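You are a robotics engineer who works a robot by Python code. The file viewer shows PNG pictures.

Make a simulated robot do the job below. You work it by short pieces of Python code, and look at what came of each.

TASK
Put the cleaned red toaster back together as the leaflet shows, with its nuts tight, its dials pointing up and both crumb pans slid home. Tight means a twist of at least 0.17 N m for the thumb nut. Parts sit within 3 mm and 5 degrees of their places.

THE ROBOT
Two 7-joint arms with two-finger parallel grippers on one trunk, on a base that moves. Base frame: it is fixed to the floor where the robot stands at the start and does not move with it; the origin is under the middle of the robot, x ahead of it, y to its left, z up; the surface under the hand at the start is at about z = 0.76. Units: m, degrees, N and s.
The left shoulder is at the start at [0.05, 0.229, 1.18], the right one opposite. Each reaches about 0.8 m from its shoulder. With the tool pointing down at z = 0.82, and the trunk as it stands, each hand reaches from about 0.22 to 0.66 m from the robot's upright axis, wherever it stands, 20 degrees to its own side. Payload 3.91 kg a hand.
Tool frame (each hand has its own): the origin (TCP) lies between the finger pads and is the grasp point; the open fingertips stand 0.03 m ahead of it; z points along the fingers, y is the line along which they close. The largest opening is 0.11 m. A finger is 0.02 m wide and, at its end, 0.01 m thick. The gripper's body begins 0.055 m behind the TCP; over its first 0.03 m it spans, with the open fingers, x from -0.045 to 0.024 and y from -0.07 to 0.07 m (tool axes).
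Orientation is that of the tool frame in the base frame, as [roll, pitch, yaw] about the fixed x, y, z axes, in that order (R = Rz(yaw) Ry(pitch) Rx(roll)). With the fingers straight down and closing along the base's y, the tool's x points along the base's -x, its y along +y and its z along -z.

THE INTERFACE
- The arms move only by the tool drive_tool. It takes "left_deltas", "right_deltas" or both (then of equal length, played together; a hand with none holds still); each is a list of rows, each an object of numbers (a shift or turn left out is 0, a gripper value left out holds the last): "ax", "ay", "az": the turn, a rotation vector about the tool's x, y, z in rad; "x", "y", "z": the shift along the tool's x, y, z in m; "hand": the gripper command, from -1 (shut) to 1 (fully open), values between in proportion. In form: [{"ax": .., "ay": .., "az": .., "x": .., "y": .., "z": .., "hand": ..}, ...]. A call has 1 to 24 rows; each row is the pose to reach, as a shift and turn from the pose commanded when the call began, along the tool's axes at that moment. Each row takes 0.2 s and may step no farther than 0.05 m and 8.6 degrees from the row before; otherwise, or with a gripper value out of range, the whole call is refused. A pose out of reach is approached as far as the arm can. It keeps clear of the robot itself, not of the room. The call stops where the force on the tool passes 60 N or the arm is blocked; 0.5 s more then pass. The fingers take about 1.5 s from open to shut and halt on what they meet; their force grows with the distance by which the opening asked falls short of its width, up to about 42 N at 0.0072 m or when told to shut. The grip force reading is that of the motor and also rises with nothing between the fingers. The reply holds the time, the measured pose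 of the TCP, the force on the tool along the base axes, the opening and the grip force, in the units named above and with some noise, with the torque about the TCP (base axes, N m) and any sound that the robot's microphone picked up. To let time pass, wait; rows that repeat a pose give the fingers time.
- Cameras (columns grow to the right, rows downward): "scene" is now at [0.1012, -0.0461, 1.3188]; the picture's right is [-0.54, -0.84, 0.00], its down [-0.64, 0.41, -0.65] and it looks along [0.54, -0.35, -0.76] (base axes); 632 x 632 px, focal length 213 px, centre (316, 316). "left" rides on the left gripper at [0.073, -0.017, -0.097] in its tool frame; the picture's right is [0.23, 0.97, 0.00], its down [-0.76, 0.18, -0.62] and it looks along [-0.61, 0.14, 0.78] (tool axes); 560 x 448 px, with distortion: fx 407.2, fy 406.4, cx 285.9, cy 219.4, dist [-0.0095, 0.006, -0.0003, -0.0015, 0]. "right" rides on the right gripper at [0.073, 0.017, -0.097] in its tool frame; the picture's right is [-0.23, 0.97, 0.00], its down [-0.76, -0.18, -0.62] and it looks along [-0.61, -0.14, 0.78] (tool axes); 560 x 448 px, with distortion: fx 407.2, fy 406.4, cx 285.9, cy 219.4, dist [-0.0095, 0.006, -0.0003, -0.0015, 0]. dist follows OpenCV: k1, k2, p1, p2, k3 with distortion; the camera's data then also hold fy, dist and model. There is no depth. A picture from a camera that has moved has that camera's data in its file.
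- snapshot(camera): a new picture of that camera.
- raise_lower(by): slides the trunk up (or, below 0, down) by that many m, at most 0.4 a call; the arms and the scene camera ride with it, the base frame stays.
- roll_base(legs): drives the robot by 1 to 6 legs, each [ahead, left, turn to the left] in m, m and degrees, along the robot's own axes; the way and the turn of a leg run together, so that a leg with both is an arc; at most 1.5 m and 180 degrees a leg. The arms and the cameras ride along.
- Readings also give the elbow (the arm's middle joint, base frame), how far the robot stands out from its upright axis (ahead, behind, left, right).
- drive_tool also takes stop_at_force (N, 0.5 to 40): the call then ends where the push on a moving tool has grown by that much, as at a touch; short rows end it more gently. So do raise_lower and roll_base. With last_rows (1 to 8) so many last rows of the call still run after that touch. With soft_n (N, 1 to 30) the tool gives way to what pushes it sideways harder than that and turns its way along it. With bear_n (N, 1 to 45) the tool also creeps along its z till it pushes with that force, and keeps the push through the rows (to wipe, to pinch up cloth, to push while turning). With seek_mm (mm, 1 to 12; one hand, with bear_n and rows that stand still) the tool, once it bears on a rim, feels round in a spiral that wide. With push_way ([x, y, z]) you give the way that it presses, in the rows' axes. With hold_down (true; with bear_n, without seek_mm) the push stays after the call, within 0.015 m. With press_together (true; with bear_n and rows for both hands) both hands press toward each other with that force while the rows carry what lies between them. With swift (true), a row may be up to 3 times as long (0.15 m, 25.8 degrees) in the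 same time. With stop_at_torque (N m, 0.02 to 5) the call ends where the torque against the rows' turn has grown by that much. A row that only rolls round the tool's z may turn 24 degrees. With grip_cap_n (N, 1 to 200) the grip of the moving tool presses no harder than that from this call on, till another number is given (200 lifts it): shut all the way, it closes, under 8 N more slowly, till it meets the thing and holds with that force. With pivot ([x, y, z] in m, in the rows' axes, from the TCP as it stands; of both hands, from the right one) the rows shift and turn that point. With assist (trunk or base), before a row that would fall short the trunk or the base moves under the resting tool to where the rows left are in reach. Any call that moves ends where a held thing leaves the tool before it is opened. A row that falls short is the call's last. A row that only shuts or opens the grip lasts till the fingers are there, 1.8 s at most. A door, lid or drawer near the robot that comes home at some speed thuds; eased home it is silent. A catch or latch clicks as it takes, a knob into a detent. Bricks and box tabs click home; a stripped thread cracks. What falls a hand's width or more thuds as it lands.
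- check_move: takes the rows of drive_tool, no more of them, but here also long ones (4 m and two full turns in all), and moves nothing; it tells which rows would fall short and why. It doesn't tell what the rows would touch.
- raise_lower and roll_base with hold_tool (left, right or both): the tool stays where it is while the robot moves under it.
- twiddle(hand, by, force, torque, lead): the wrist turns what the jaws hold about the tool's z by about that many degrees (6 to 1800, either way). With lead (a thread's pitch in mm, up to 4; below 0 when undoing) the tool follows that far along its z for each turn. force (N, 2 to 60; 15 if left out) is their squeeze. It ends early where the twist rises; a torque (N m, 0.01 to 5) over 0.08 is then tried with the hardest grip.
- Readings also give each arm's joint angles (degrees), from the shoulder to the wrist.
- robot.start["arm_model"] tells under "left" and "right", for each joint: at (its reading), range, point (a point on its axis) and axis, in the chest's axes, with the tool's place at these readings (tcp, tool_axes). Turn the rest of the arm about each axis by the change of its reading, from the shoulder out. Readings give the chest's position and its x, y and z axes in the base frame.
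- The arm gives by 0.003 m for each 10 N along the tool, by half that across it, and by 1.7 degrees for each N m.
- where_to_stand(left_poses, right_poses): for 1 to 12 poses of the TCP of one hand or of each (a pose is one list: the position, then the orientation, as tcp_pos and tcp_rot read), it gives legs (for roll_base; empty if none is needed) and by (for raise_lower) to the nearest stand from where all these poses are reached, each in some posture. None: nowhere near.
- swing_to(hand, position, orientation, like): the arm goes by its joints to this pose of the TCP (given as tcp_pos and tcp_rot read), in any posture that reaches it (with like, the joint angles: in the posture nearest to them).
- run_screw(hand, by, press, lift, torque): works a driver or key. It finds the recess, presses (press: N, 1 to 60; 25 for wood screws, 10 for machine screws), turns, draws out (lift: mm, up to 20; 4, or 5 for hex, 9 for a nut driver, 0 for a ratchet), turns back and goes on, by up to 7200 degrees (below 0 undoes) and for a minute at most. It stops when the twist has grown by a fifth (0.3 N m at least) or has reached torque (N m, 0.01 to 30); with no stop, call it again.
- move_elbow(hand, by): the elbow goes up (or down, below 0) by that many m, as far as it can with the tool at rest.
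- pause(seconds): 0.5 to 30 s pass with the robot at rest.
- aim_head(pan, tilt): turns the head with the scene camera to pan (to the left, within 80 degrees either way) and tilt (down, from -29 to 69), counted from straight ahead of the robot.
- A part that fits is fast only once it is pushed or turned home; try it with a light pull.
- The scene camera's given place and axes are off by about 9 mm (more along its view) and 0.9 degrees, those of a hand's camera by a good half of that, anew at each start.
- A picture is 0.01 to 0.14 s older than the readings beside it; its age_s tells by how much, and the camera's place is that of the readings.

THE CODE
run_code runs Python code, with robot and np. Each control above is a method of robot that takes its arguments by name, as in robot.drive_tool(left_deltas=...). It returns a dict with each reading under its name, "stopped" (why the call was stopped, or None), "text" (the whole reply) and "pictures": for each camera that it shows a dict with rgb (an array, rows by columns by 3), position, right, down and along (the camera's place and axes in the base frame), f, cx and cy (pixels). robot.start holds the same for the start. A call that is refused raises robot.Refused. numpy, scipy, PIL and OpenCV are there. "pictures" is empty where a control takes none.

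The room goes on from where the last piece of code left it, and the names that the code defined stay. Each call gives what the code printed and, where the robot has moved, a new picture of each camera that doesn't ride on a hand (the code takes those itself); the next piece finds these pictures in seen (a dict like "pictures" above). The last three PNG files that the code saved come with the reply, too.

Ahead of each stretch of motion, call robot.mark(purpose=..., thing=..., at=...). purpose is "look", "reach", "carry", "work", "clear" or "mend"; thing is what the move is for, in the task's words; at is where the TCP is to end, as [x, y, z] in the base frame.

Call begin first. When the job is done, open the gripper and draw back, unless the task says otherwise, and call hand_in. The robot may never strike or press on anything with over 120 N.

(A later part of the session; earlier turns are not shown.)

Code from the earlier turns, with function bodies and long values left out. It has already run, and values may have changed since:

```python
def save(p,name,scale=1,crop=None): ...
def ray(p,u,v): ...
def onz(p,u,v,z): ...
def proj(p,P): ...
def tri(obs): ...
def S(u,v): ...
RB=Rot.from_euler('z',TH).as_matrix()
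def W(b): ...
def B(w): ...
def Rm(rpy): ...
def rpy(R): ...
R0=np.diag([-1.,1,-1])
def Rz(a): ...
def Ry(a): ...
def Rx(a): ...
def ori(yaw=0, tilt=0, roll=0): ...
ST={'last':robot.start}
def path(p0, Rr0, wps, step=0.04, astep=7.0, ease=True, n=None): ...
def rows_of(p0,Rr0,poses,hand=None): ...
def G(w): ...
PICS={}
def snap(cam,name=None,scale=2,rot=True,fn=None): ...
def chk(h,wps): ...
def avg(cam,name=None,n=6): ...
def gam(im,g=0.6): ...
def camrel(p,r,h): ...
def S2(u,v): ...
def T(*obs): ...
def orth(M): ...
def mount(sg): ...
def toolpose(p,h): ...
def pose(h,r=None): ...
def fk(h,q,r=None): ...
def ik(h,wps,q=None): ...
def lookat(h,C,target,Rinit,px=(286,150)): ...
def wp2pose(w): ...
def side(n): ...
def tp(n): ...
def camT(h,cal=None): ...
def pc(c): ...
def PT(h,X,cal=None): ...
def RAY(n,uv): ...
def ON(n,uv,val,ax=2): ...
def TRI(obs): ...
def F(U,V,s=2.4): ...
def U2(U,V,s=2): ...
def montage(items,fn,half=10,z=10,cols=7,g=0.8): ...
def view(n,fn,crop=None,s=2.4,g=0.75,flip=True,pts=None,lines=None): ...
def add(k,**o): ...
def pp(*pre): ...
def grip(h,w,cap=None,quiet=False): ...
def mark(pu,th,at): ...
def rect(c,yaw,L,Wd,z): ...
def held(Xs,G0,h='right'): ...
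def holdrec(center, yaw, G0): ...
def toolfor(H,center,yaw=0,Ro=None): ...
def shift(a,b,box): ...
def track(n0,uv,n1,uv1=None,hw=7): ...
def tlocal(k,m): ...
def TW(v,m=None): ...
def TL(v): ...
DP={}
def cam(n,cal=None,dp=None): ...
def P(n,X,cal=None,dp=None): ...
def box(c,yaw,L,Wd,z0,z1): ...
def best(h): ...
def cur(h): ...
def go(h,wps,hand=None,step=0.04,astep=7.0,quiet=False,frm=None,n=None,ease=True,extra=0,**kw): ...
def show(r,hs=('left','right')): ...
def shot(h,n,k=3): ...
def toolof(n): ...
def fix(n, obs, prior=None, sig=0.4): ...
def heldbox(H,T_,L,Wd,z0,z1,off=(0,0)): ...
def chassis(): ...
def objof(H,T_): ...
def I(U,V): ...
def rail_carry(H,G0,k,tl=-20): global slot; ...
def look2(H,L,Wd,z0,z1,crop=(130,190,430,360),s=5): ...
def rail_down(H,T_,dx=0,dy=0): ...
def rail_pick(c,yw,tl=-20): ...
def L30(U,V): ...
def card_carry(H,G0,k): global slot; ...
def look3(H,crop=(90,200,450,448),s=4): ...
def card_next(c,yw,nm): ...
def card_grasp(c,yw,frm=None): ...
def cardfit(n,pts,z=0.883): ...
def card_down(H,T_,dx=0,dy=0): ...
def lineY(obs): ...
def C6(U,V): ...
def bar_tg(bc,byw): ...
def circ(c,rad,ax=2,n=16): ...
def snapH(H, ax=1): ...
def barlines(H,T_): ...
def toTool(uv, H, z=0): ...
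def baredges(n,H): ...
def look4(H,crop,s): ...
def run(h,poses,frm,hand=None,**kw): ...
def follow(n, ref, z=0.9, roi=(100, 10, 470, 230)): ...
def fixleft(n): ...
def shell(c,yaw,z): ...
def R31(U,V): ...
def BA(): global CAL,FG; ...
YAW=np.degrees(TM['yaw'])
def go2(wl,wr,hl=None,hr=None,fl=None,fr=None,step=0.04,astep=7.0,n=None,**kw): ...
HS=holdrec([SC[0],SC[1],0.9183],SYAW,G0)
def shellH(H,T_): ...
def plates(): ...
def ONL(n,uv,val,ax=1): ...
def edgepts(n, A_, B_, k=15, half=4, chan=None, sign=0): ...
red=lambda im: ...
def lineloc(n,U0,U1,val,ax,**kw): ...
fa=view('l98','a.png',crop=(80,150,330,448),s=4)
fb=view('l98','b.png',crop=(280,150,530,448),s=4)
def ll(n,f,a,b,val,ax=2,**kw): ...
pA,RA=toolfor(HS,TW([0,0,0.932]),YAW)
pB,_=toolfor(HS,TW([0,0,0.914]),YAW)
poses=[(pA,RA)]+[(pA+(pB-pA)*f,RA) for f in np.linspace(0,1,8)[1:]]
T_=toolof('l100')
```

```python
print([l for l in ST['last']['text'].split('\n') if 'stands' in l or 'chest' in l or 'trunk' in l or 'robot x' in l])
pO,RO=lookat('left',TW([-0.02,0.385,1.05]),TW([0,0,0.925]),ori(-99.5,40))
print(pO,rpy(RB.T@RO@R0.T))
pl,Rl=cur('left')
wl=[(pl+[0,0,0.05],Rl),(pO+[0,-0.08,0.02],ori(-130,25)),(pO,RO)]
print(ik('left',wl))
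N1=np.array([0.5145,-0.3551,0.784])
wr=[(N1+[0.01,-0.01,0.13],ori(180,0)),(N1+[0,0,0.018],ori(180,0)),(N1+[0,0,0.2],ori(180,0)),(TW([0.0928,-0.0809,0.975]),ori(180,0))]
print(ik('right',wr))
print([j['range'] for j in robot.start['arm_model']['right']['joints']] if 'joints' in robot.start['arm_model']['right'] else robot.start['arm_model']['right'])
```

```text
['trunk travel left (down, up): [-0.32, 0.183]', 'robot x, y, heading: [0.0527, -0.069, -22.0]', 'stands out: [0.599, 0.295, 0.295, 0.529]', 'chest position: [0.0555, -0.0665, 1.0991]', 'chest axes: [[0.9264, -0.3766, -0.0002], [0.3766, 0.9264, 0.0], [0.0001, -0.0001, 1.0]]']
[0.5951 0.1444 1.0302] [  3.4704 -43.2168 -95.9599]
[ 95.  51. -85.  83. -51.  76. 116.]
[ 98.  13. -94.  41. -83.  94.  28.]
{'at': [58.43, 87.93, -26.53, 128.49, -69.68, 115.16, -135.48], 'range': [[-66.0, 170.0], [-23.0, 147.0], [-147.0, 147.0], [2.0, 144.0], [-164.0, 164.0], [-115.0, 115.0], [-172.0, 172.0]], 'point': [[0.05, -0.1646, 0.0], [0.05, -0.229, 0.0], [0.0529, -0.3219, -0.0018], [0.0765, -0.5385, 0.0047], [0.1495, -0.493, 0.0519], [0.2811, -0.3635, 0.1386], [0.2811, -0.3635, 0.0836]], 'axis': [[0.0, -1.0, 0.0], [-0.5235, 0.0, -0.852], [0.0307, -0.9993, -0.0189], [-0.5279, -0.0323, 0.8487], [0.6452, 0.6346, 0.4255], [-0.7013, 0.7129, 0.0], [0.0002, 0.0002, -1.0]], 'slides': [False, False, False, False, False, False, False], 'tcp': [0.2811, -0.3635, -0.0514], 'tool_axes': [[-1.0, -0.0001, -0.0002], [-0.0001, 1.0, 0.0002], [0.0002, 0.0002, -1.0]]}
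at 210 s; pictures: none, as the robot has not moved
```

```python
mark('clear','red shell',pO)
grip('left',0.036)
pl,Rl=cur('left')
go('left',[(pl+[0,0,0.035],Rl)],n=2,ease=False,quiet=True)
mark('reach','thumb nut',N1+[0,0,0.018])
wl=[(pl+[0,0.03,0.085],ori(-175,-8)),(pO+[0,-0.09,0.025],ori(-125,25)),(pO,RO)]
wr=[(N1+[0.03,-0.015,0.2],ori(140,14)),(N1+[0.003,-0.003,0.11],ori(180,0))]
r=go2(wl,wr,hl=1,hr=G(0.046))
shot('left','l101');shot('right','r101')
view('l101','a.png',pts=[TW([a*0.0928,b*0.0809,0.9285]) for a in(1,-1) for b in(1,-1)])
view('r101','b.png',lines=[circ(N1,0.0125),circ(N1-[0,0,0.015],0.0125)])
```

```text
left B [ 0.6057 -0.1197  0.9388] rot [   0.04   14.62 -179.22] F [-0.2  0.4 -0.3] M [-0.01  0.01  0.  ] w 0.0355 gf 0.2 q [100, -4, -101, 67, -90, 79, 72]
left B [0.5942 0.1454 1.03  ] rot [  3.19 -43.42 -95.61] F [ 0.3 -0.6 -0.6] M [-0.01 -0.02 -0.01] w 0.1103 gf 0.1 q [93, 51, -83, 83, -52, 76, 117]
right B [ 0.5167 -0.3579  0.8955] rot [ -0.15   0.04 179.99] F [-0.4 -0.1 -0.7] M [-0.01  0.01  0.03] w 0.0463 gf 0.0 q [93, 65, -97, 106, -90, 85, 41]
at 215 s; pictures: scene, a.png, b.png
```

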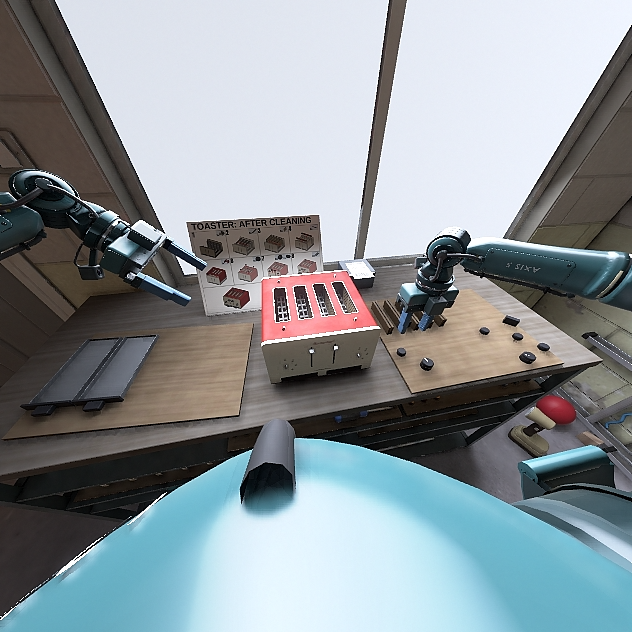

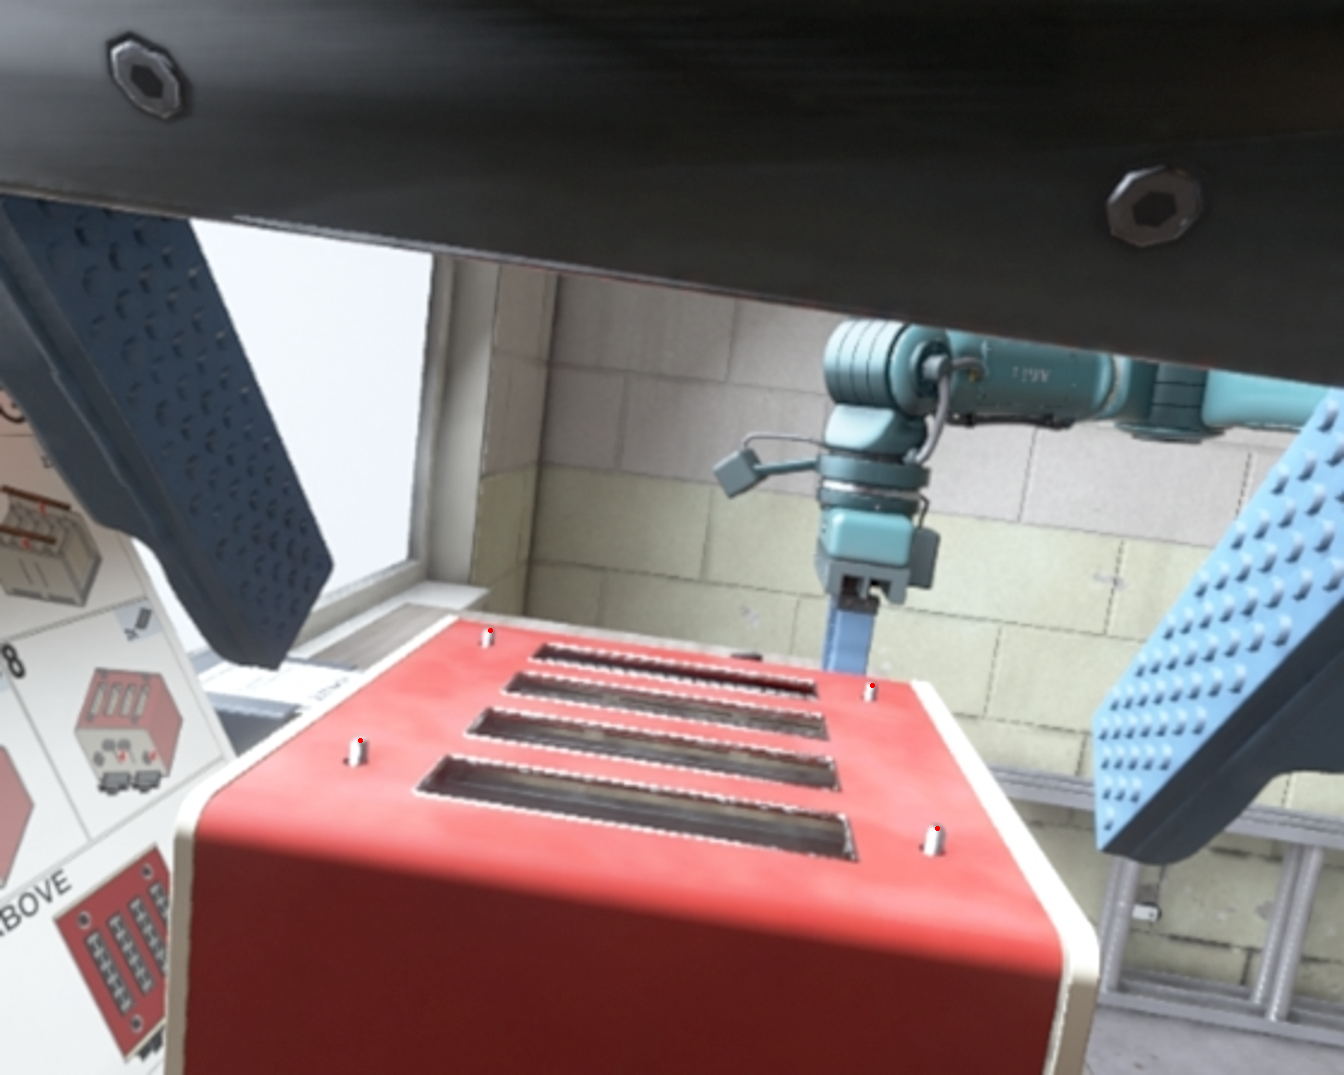

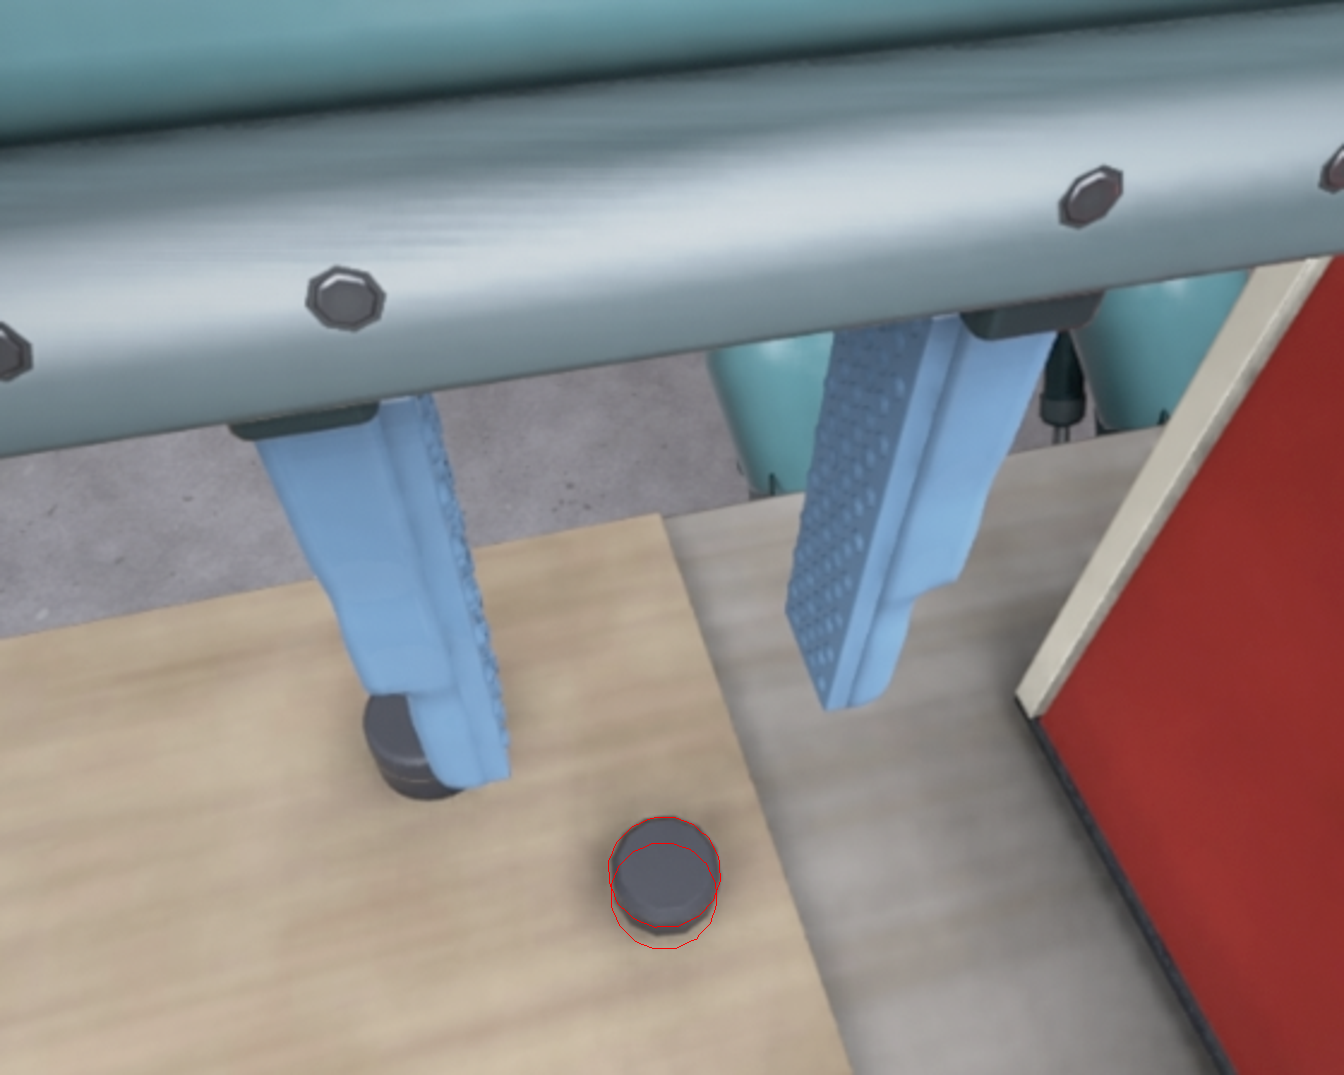

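```python
items=[]
for n in PICS:
    if n[0] not in 'lr': continue
    try:
        o,C_=cam(n); 
    except Exception as e: continue
    for nm,X in (('n1',N1),('n2',np.array([0.5474,-0.6488,0.784])),('n3',np.array([0.5099,-0.7303,0.784]))):
        v=(X-o)@C_
        if v[2]<0.05: continue
        uv=P(n,X)[0]
        if 20<uv[0]<540 and 15<uv[1]<290:
            d=np.linalg.norm(X-o); el=np.degrees(np.arcsin((o[2]-X[2])/d))
            items.append((el,d,nm,n,uv))
items.sort(key=lambda t:t[0])
for it in items[:25]: print(np.round(it[:2],2),it[2:4])
sel=[it for it in items if it[1]<0.5][:12]
montage([(it[2],it[3],it[4]) for it in sel],'a.png',half=26,z=6,cols=4,g=0.6)
view('r101','b.png',crop=(237,325,317,405),s=12,g=0.6)
```

```text
[14.96  1.02] ('n3', 'l101')
[16.27  0.94] ('n2', 'l101')
[18.86  0.99] ('n3', 'l25')
[18.89  0.99] ('n3', 'l24')
[18.9   0.99] ('n3', 'l23')
[18.9   0.99] ('n3', 'l21')
[18.91  0.99] ('n3', 'l7')
[18.91  0.99] ('n3', 'l72')
[18.91  0.99] ('n3', 'l22')
[18.91  0.99] ('n3', 'l91')
[18.91  0.99] ('n3', 'l6')
[18.92  0.99] ('n3', 'l71')
[18.92  0.99] ('n3', 'l9')
[18.92  0.99] ('n3', 'l61')
[18.93  0.99] ('n3', 'l5')
[18.93  0.99] ('n3', 'l51')
[18.93  0.99] ('n3', 'l90')
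[18.94  0.99] ('n3', 'l92')
[18.94  0.99] ('n3', 'l8')
[18.94  0.99] ('n3', 'l88')
[18.94  0.99] ('n3', 'l83')
[18.94  0.99] ('n3', 'l84')
[18.94  0.99] ('n3', 'l93')
[18.94  0.99] ('n3', 'l85')
[18.94  0.99] ('n3', 'l87')
at 215 s; pictures: a.png, b.png
```

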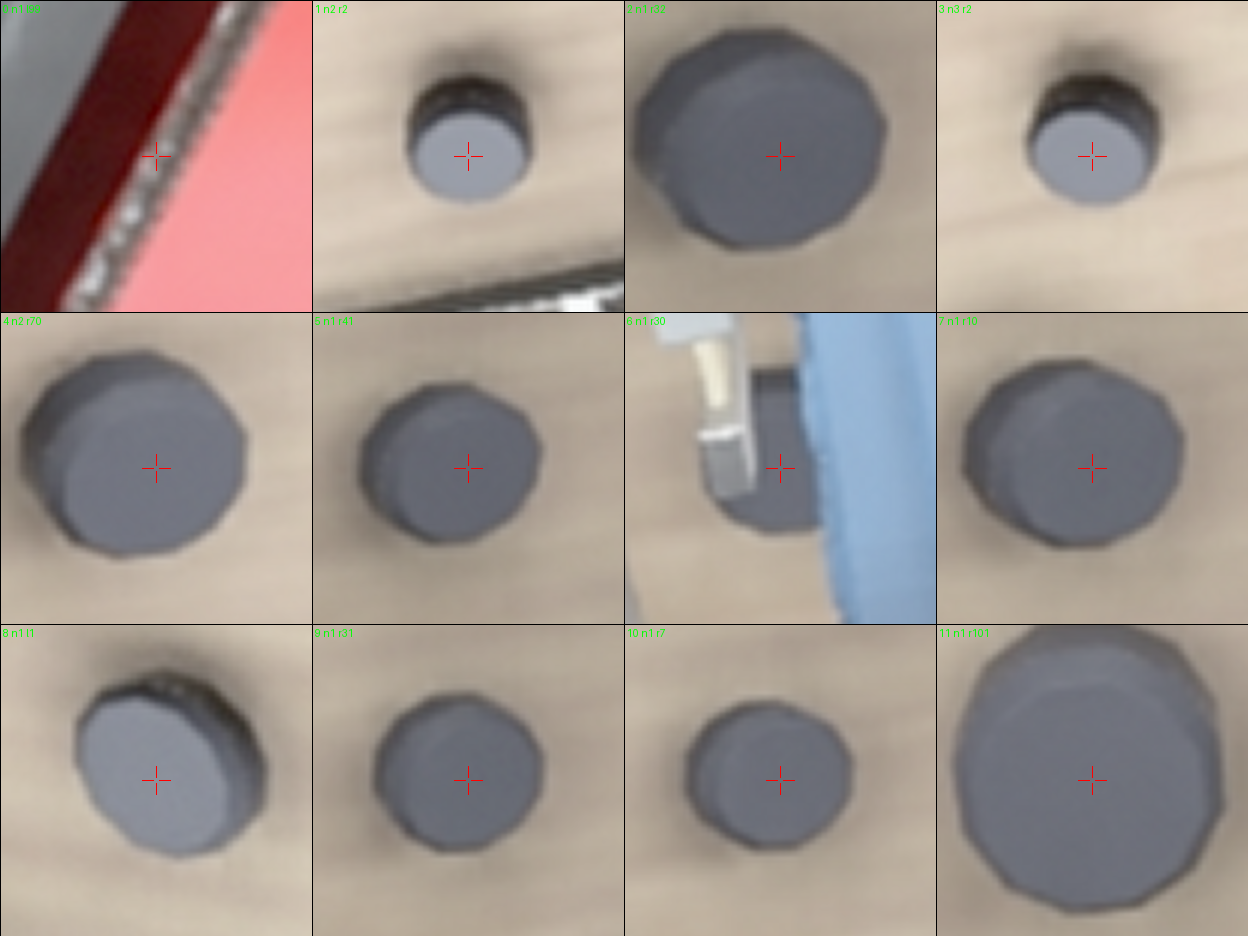

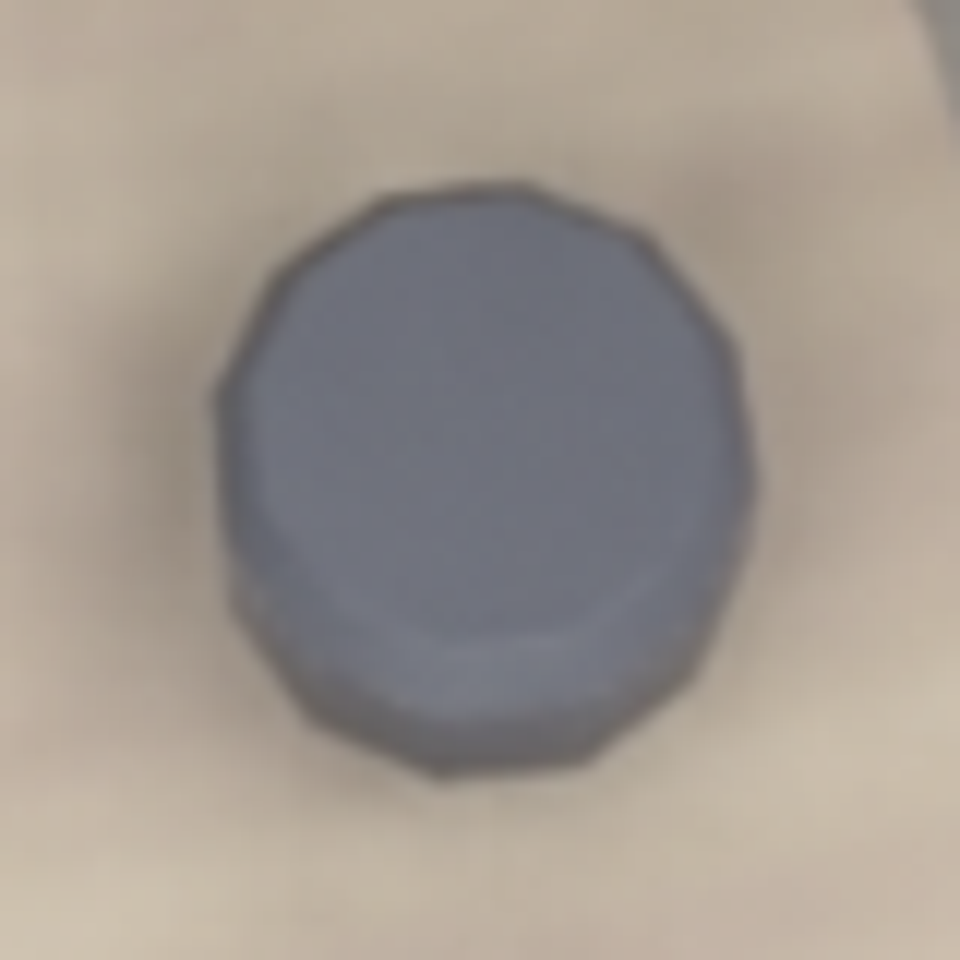

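```python
fb=view('r101','b.png',crop=(237,325,317,405),s=12,g=0.6)
print([ON('r101',fb(*u),z) for u,z in(((488,425),0.784),((215,400),0.782),((760,480),0.782),((380,195),0.782),((530,182),0.782),((435,780),0.776),((592,765),0.776))])
c=ON('r101',fb(488,425),0.784)
T_=toolof('r101')
r=go('right',[(np.array([c[0],c[1],0.84]),ori(180,0)),(np.array([c[0],c[1],0.8045]),ori(180,0))],frm=T_,hand=G(0.04),n=5)
shot('right','r102')
T_=toolof('r102'); print(T_[0])
view('r102','b.png',crop=(190,220,370,380),s=6,g=0.6,lines=[circ(c,0.011),circ(c-[0,0,0.002],0.0125),circ(c-[0,0,0.008],0.0125),circ(c-[0,0,0.015],0.009)])
```

```text
[array([ 0.5134, -0.3544,  0.784 ]), array([ 0.5088, -0.3659,  0.782 ]), array([ 0.5178, -0.343 ,  0.782 ]), array([ 0.501 , -0.3565,  0.782 ]), array([ 0.5019, -0.3496,  0.782 ]), array([ 0.5255, -0.3596,  0.776 ]), array([ 0.5264, -0.3527,  0.776 ])]
right B [ 0.5132 -0.354   0.8008] rot [  0.4   -0.21 179.98] F [-0.9  0.1  0. ] M [ 0.   -0.03 -0.02] w 0.0402 gf 0.0 q [82, 62, -100, 103, -98, 74, 43]
[ 0.5132 -0.354   0.8008]
at 217 s; pictures: scene, b.png
```

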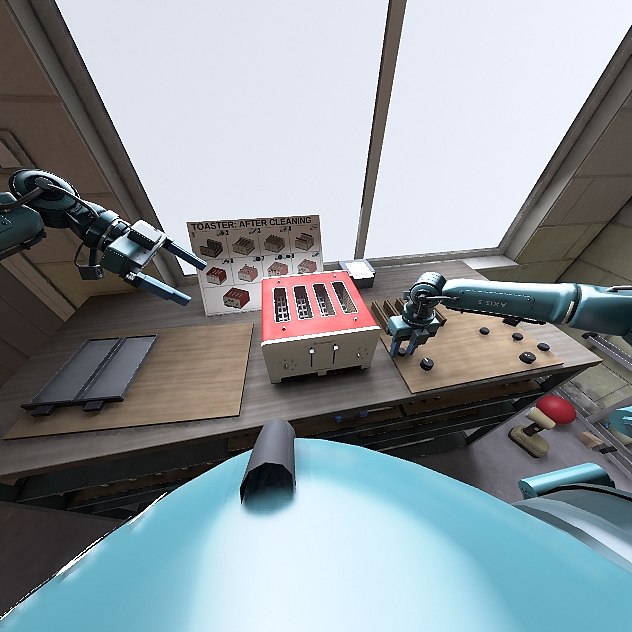

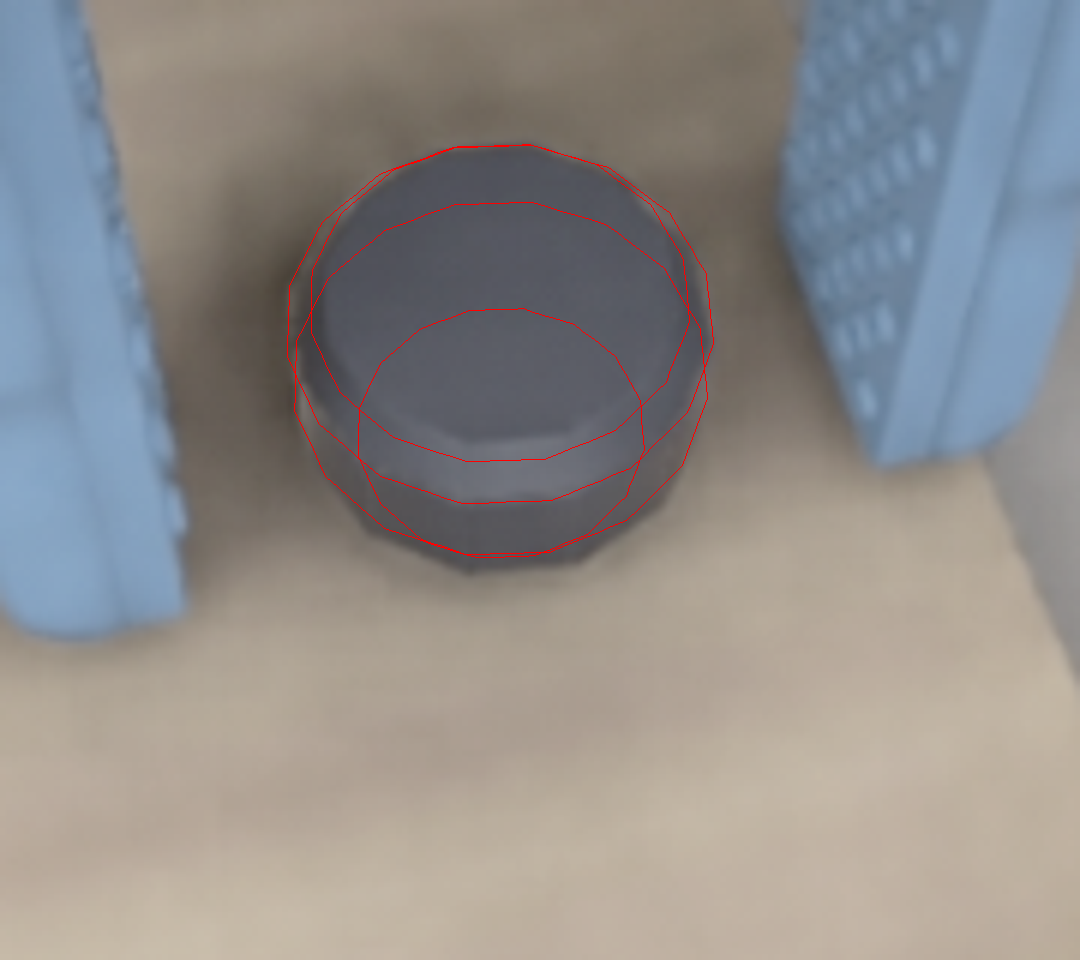

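```python
r=robot.drive_tool(right_deltas=[dict(z=-0.002,hand=G(0.03)),dict(z=-0.002,hand=-1)]); ST['last']=r; show(r,('right',))
shot('right','r103'); T_=toolof('r103')
view('r103','b.png',crop=(190,220,370,380),s=6,g=0.6,lines=[circ(c,0.011),circ(c-[0,0,0.002],0.0125),circ(c-[0,0,0.009],0.0125)])
```

```text
right B [ 0.5133 -0.3554  0.8049] rot [   0.36   -0.19 -179.98] F [-0.4  0.8  0.4] M [ 0.01 -0.01  0.01] w 0.0231 gf 42.0 q [82, 62, -100, 103, -98, 74, 43]
at 217 s; pictures: scene, b.png
```

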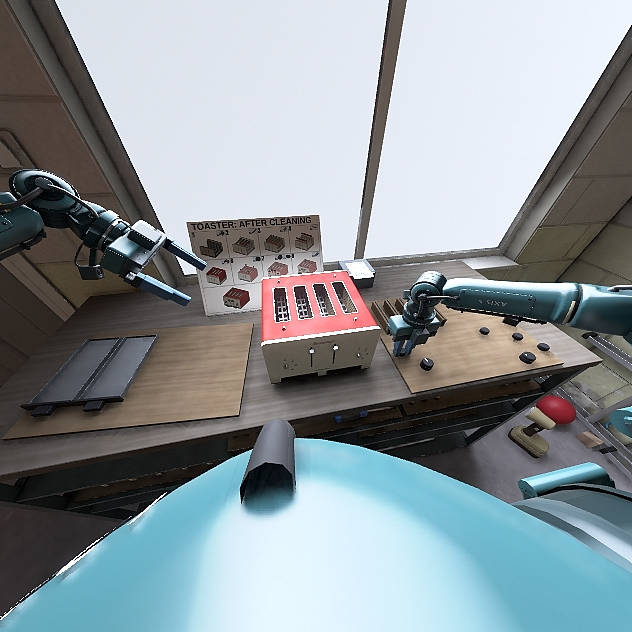

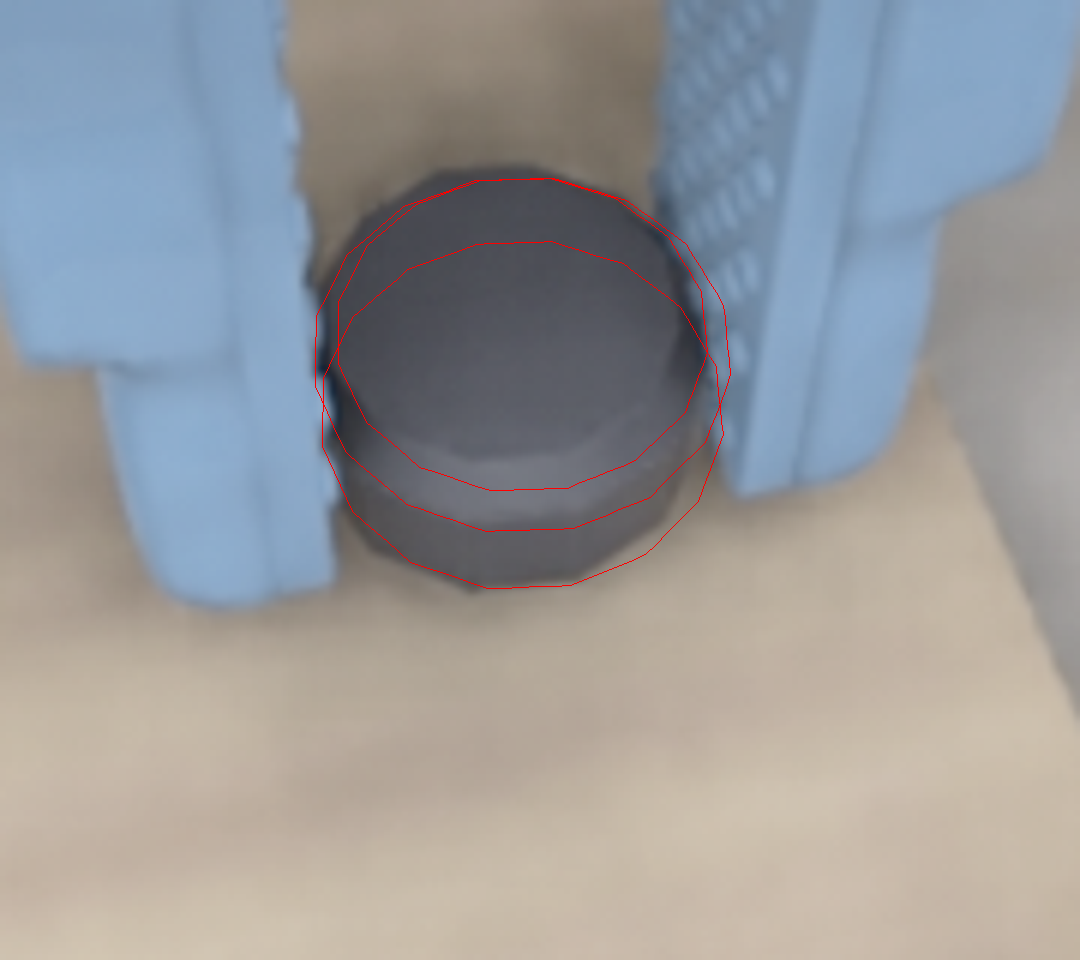

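```python
fb=view('r103','b.png',crop=(190,220,370,380),s=6,g=0.6)
def inhand(n,uv,val,ax=2):
    T0=toolof(n); Rt=RB.T@T0[1]; o,d=RAY(n,uv); o_=Rt.T@(o-T0[0]); d_=Rt.T@d; return o_+d_*(val-o_[ax])/d_[ax]
for z in (0.018,0.0195,0.021): print(z,inhand('r103',fb(490,165),z),inhand('r103',fb(505,458),z),inhand('r103',fb(325,320),z),inhand('r103',fb(682,310),z))
STUD={k:TW([a*0.0928,b*0.0809,0.9285]) for k,(a,b) in dict(BR=(1,-1),BL=(1,1),FR=(-1,-1),FL=(-1,1)).items()}
s=STUD['BR']
mark('carry','thumb nut',s+[0,0,0.033])
p=T_[0]
r=go('right',[(p+[0,-0.003,0.10],ori(180,0)),(p+[0.04,0.01,0.185],ori(180,0)),(s+[-0.04,-0.03,0.065],ori(180,0)),(s+[0,0,0.046],ori(180,0))],frm=T_)
shot('right','r104');shot('left','l104'); T_=toolof('r104')
view('r104','a.png',pts=list(STUD.values()),lines=shell(TW([0,0,0])[:2],YAW,0.921))
view('l104','b.png',crop=(150,200,270,300),s=9,pts=list(STUD.values()))
```

```text
0.018 [-0.0098 -0.0015  0.018 ] [0.01   0.0022 0.018 ] [-0.0011  0.0103  0.018 ] [ 0.0029 -0.01    0.018 ]
0.0195 [-0.0109 -0.0017  0.0195] [0.0092 0.002  0.0195] [-0.0021  0.0102  0.0195] [ 0.0019 -0.0103  0.0195]
0.021 [-0.0119 -0.002   0.021 ] [0.0084 0.0018 0.021 ] [-0.003   0.0101  0.021 ] [ 0.001  -0.0107  0.021 ]
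right B [ 0.7068 -0.1988  0.9764] rot [  -0.12    0.18 -179.9 ] F [ 0.4 -0.6  0. ] M [-0.02 -0.01  0.03] w 0.0226 gf 42.0 q [97, 13, -93, 41, -85, 94, 28]
at 220 s; pictures: scene, a.png, b.png
```

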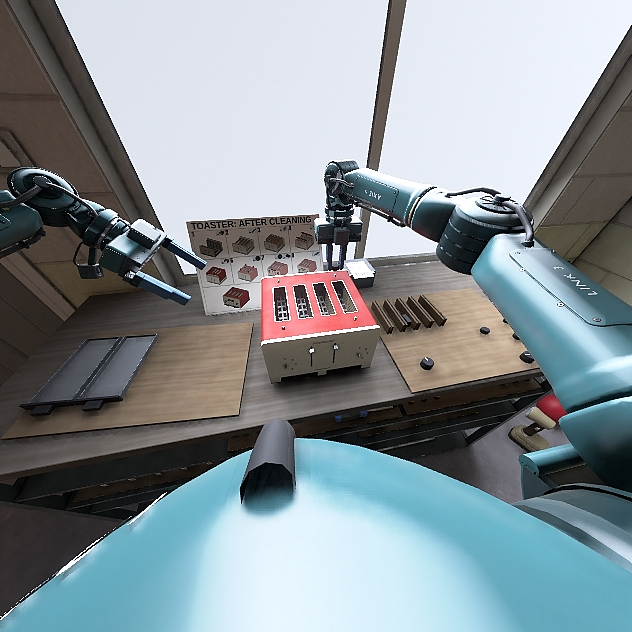

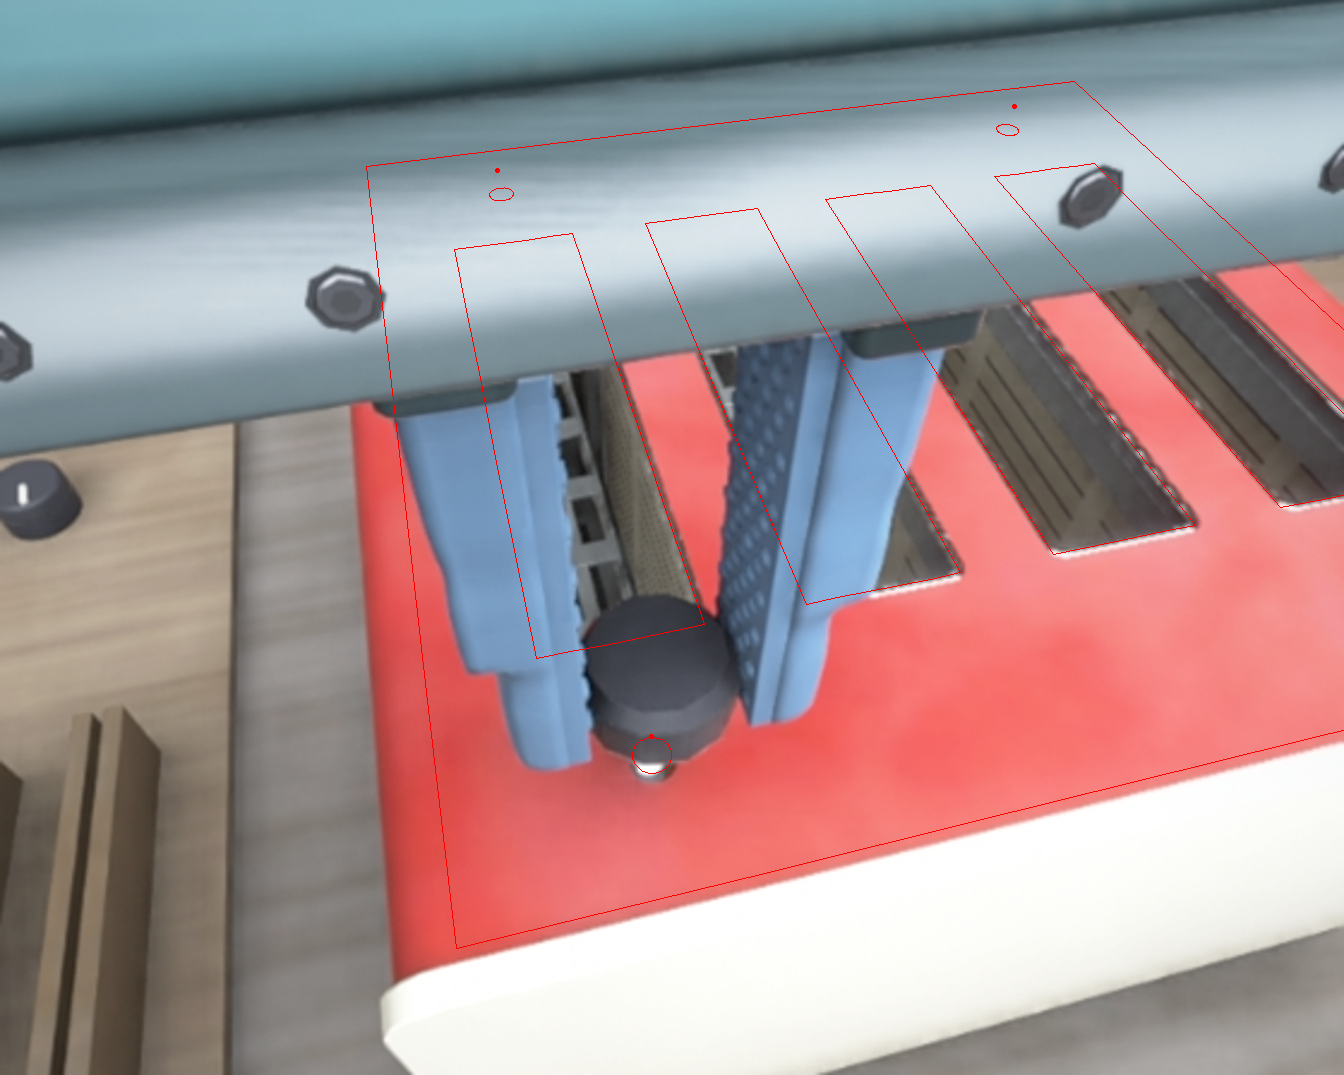

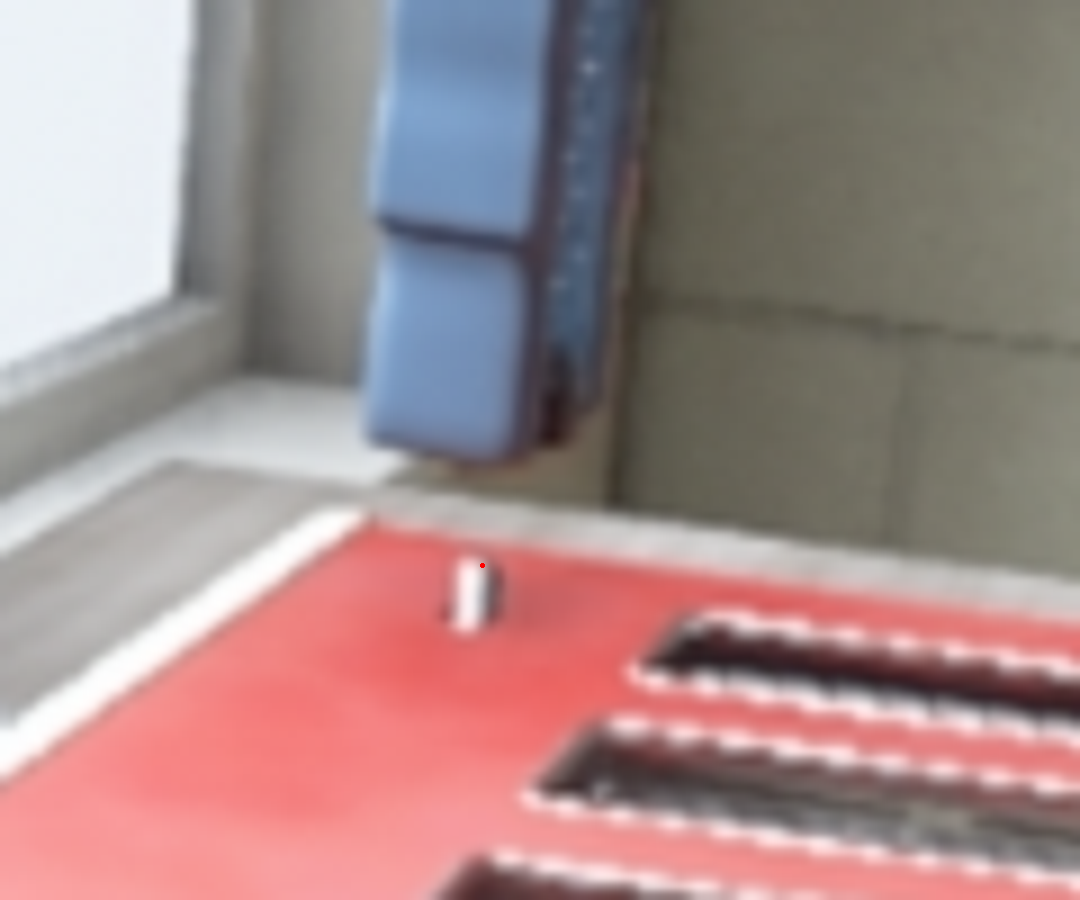

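```python
L=lineloc('r104',(470,957),(1300,752),0.922,2,chan=red,half=4); print('plate inner',L[[0,7,-1]])
L=lineloc('r104',(860,1064),(1320,935),0.765,2,half=4); print('plate bottom',L[[0,7,-1]])
L=lineloc('r104',(355,430),(392,940),0.91,2,chan=red,half=4); print('right wall',L[[0,7,-1]])
for nm,a,b,z in [('mid bridge R',(1030,305),(1105,400),0.921),('mid bridge R2',(1140,440),(1195,515),0.921),('slot3 end',(1070,556),(1180,532),0.921),('slot2 end',(885,596),(950,582),0.921),('b1 a',(622,370),(700,590),0.921),('b1 b',(700,365),(728,430),0.921),('mid L',(920,490),(958,560),0.921),('mid L2',(950,400),(1045,545),0.921)]:
    L=lineloc('r104',a,b,z,2,chan=red,half=4,k=5); print(nm,L.mean(0))
fb=view('r104','b.png',crop=(230,230,330,340),s=10,g=0.7)
print(TL(T_[0]))
```

```text
plate inner [[ 0.1201 -0.116   0.922 ]
 [ 0.12   -0.0481  0.922 ]
 [ 0.1199  0.0301  0.922 ]]
plate bottom [[ 0.125  -0.0267  0.765 ]
 [ 0.1249  0.047   0.765 ]
 [ 0.1249  0.127   0.765 ]]
right wall [[-0.015  -0.1298  0.91  ]
 [ 0.0592 -0.1298  0.91  ]
 [ 0.1098 -0.1299  0.91  ]]
mid bridge R [0.0102 0.0451 0.921 ]
mid bridge R2 [0.0543 0.045  0.921 ]
slot3 end [0.0697 0.026  0.921 ]
slot2 end [ 0.0698 -0.0205  0.921 ]
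b1 a [ 0.0272 -0.0631  0.921 ]
b1 b [ 0.0058 -0.0444  0.921 ]
mid L [ 0.0549 -0.009   0.921 ]
mid L2 [0.0432 0.0099 0.921 ]
[ 0.0947 -0.0806  0.9764]
at 220 s; pictures: b.png
```

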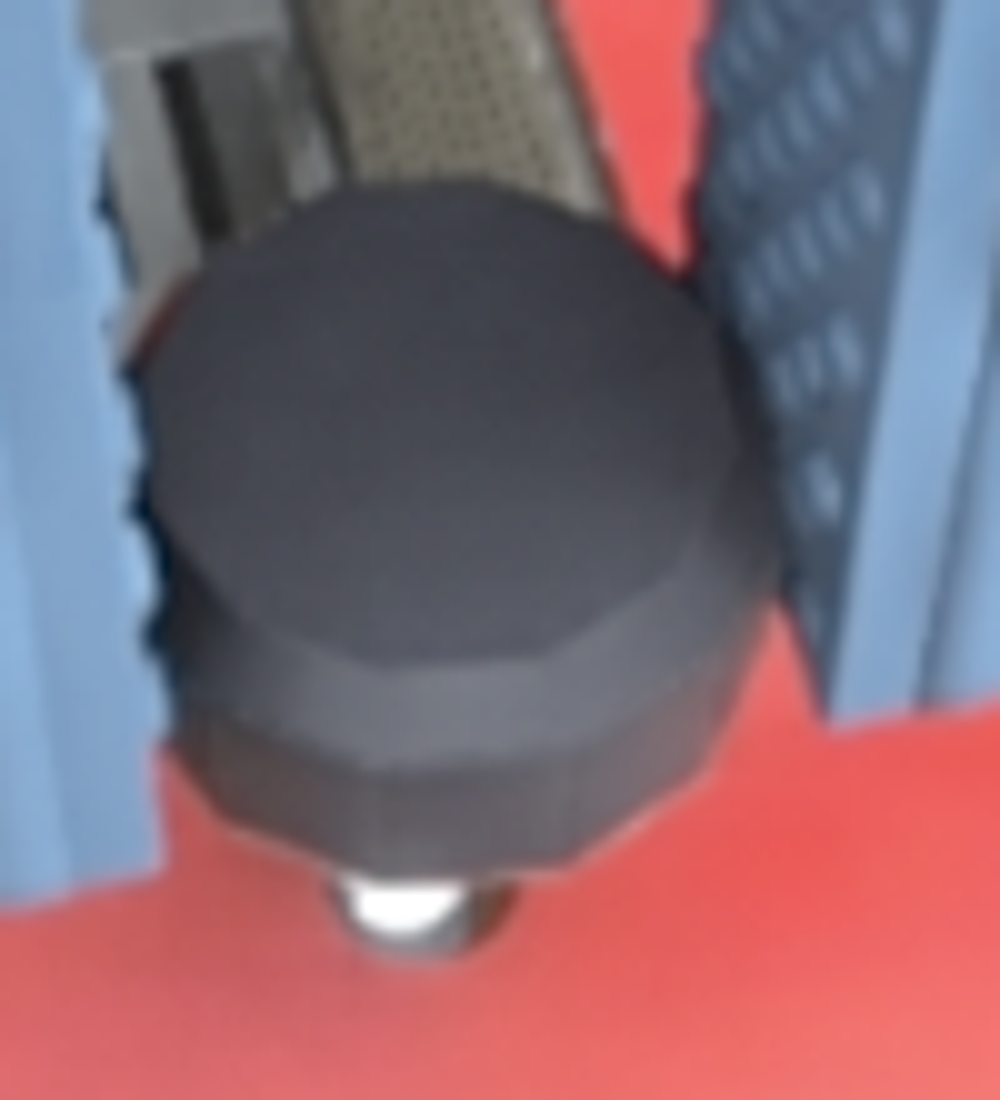

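```python
print(ONL('r104',fb(405,940),0.920,2),ONL('r104',fb(420,965),0.920,2))
tgt=TW([0.0931,-0.0809,0])
def at(z,t=None): t=tgt if t is None else t; return np.array([t[0],t[1],z])
Rv=ori(180,0)
r=run('right',[(at(z),Rv) for z in (0.971,0.967,0.964,0.961,0.958,0.955,0.952)],T_,stop_at_force=4)
shot('right','r105');shot('left','l105'); T_=toolof('r105'); print(TL(T_[0]))
view('r105','a.png')
view('l105','b.png',crop=(150,200,270,300),s=9)
```

```text
[ 0.0962 -0.0821  0.92  ] [ 0.0974 -0.0818  0.92  ]
STOPPED: stopped in row 6 (right hand): the force on the tool changed by as much as was asked; the commanded pose now lies on the row's line, as far along as the tool got
right B [ 0.7052 -0.1998  0.96  ] rot [  0.24   0.53 179.98] F [ 3.7 -0.2  0.1] M [-0.03 -0.1   0.03] w 0.0226 gf 42.2 q [96, 15, -93, 44, -85, 93, 29]
  > stopped in row 6 (right hand): the force on the tool changed by as much as was asked; the commanded pose now lies on the row's line, as far along as the tool got
[ 0.0931 -0.0816  0.96  ]
at 222 s; pictures: scene, a.png, b.png
```

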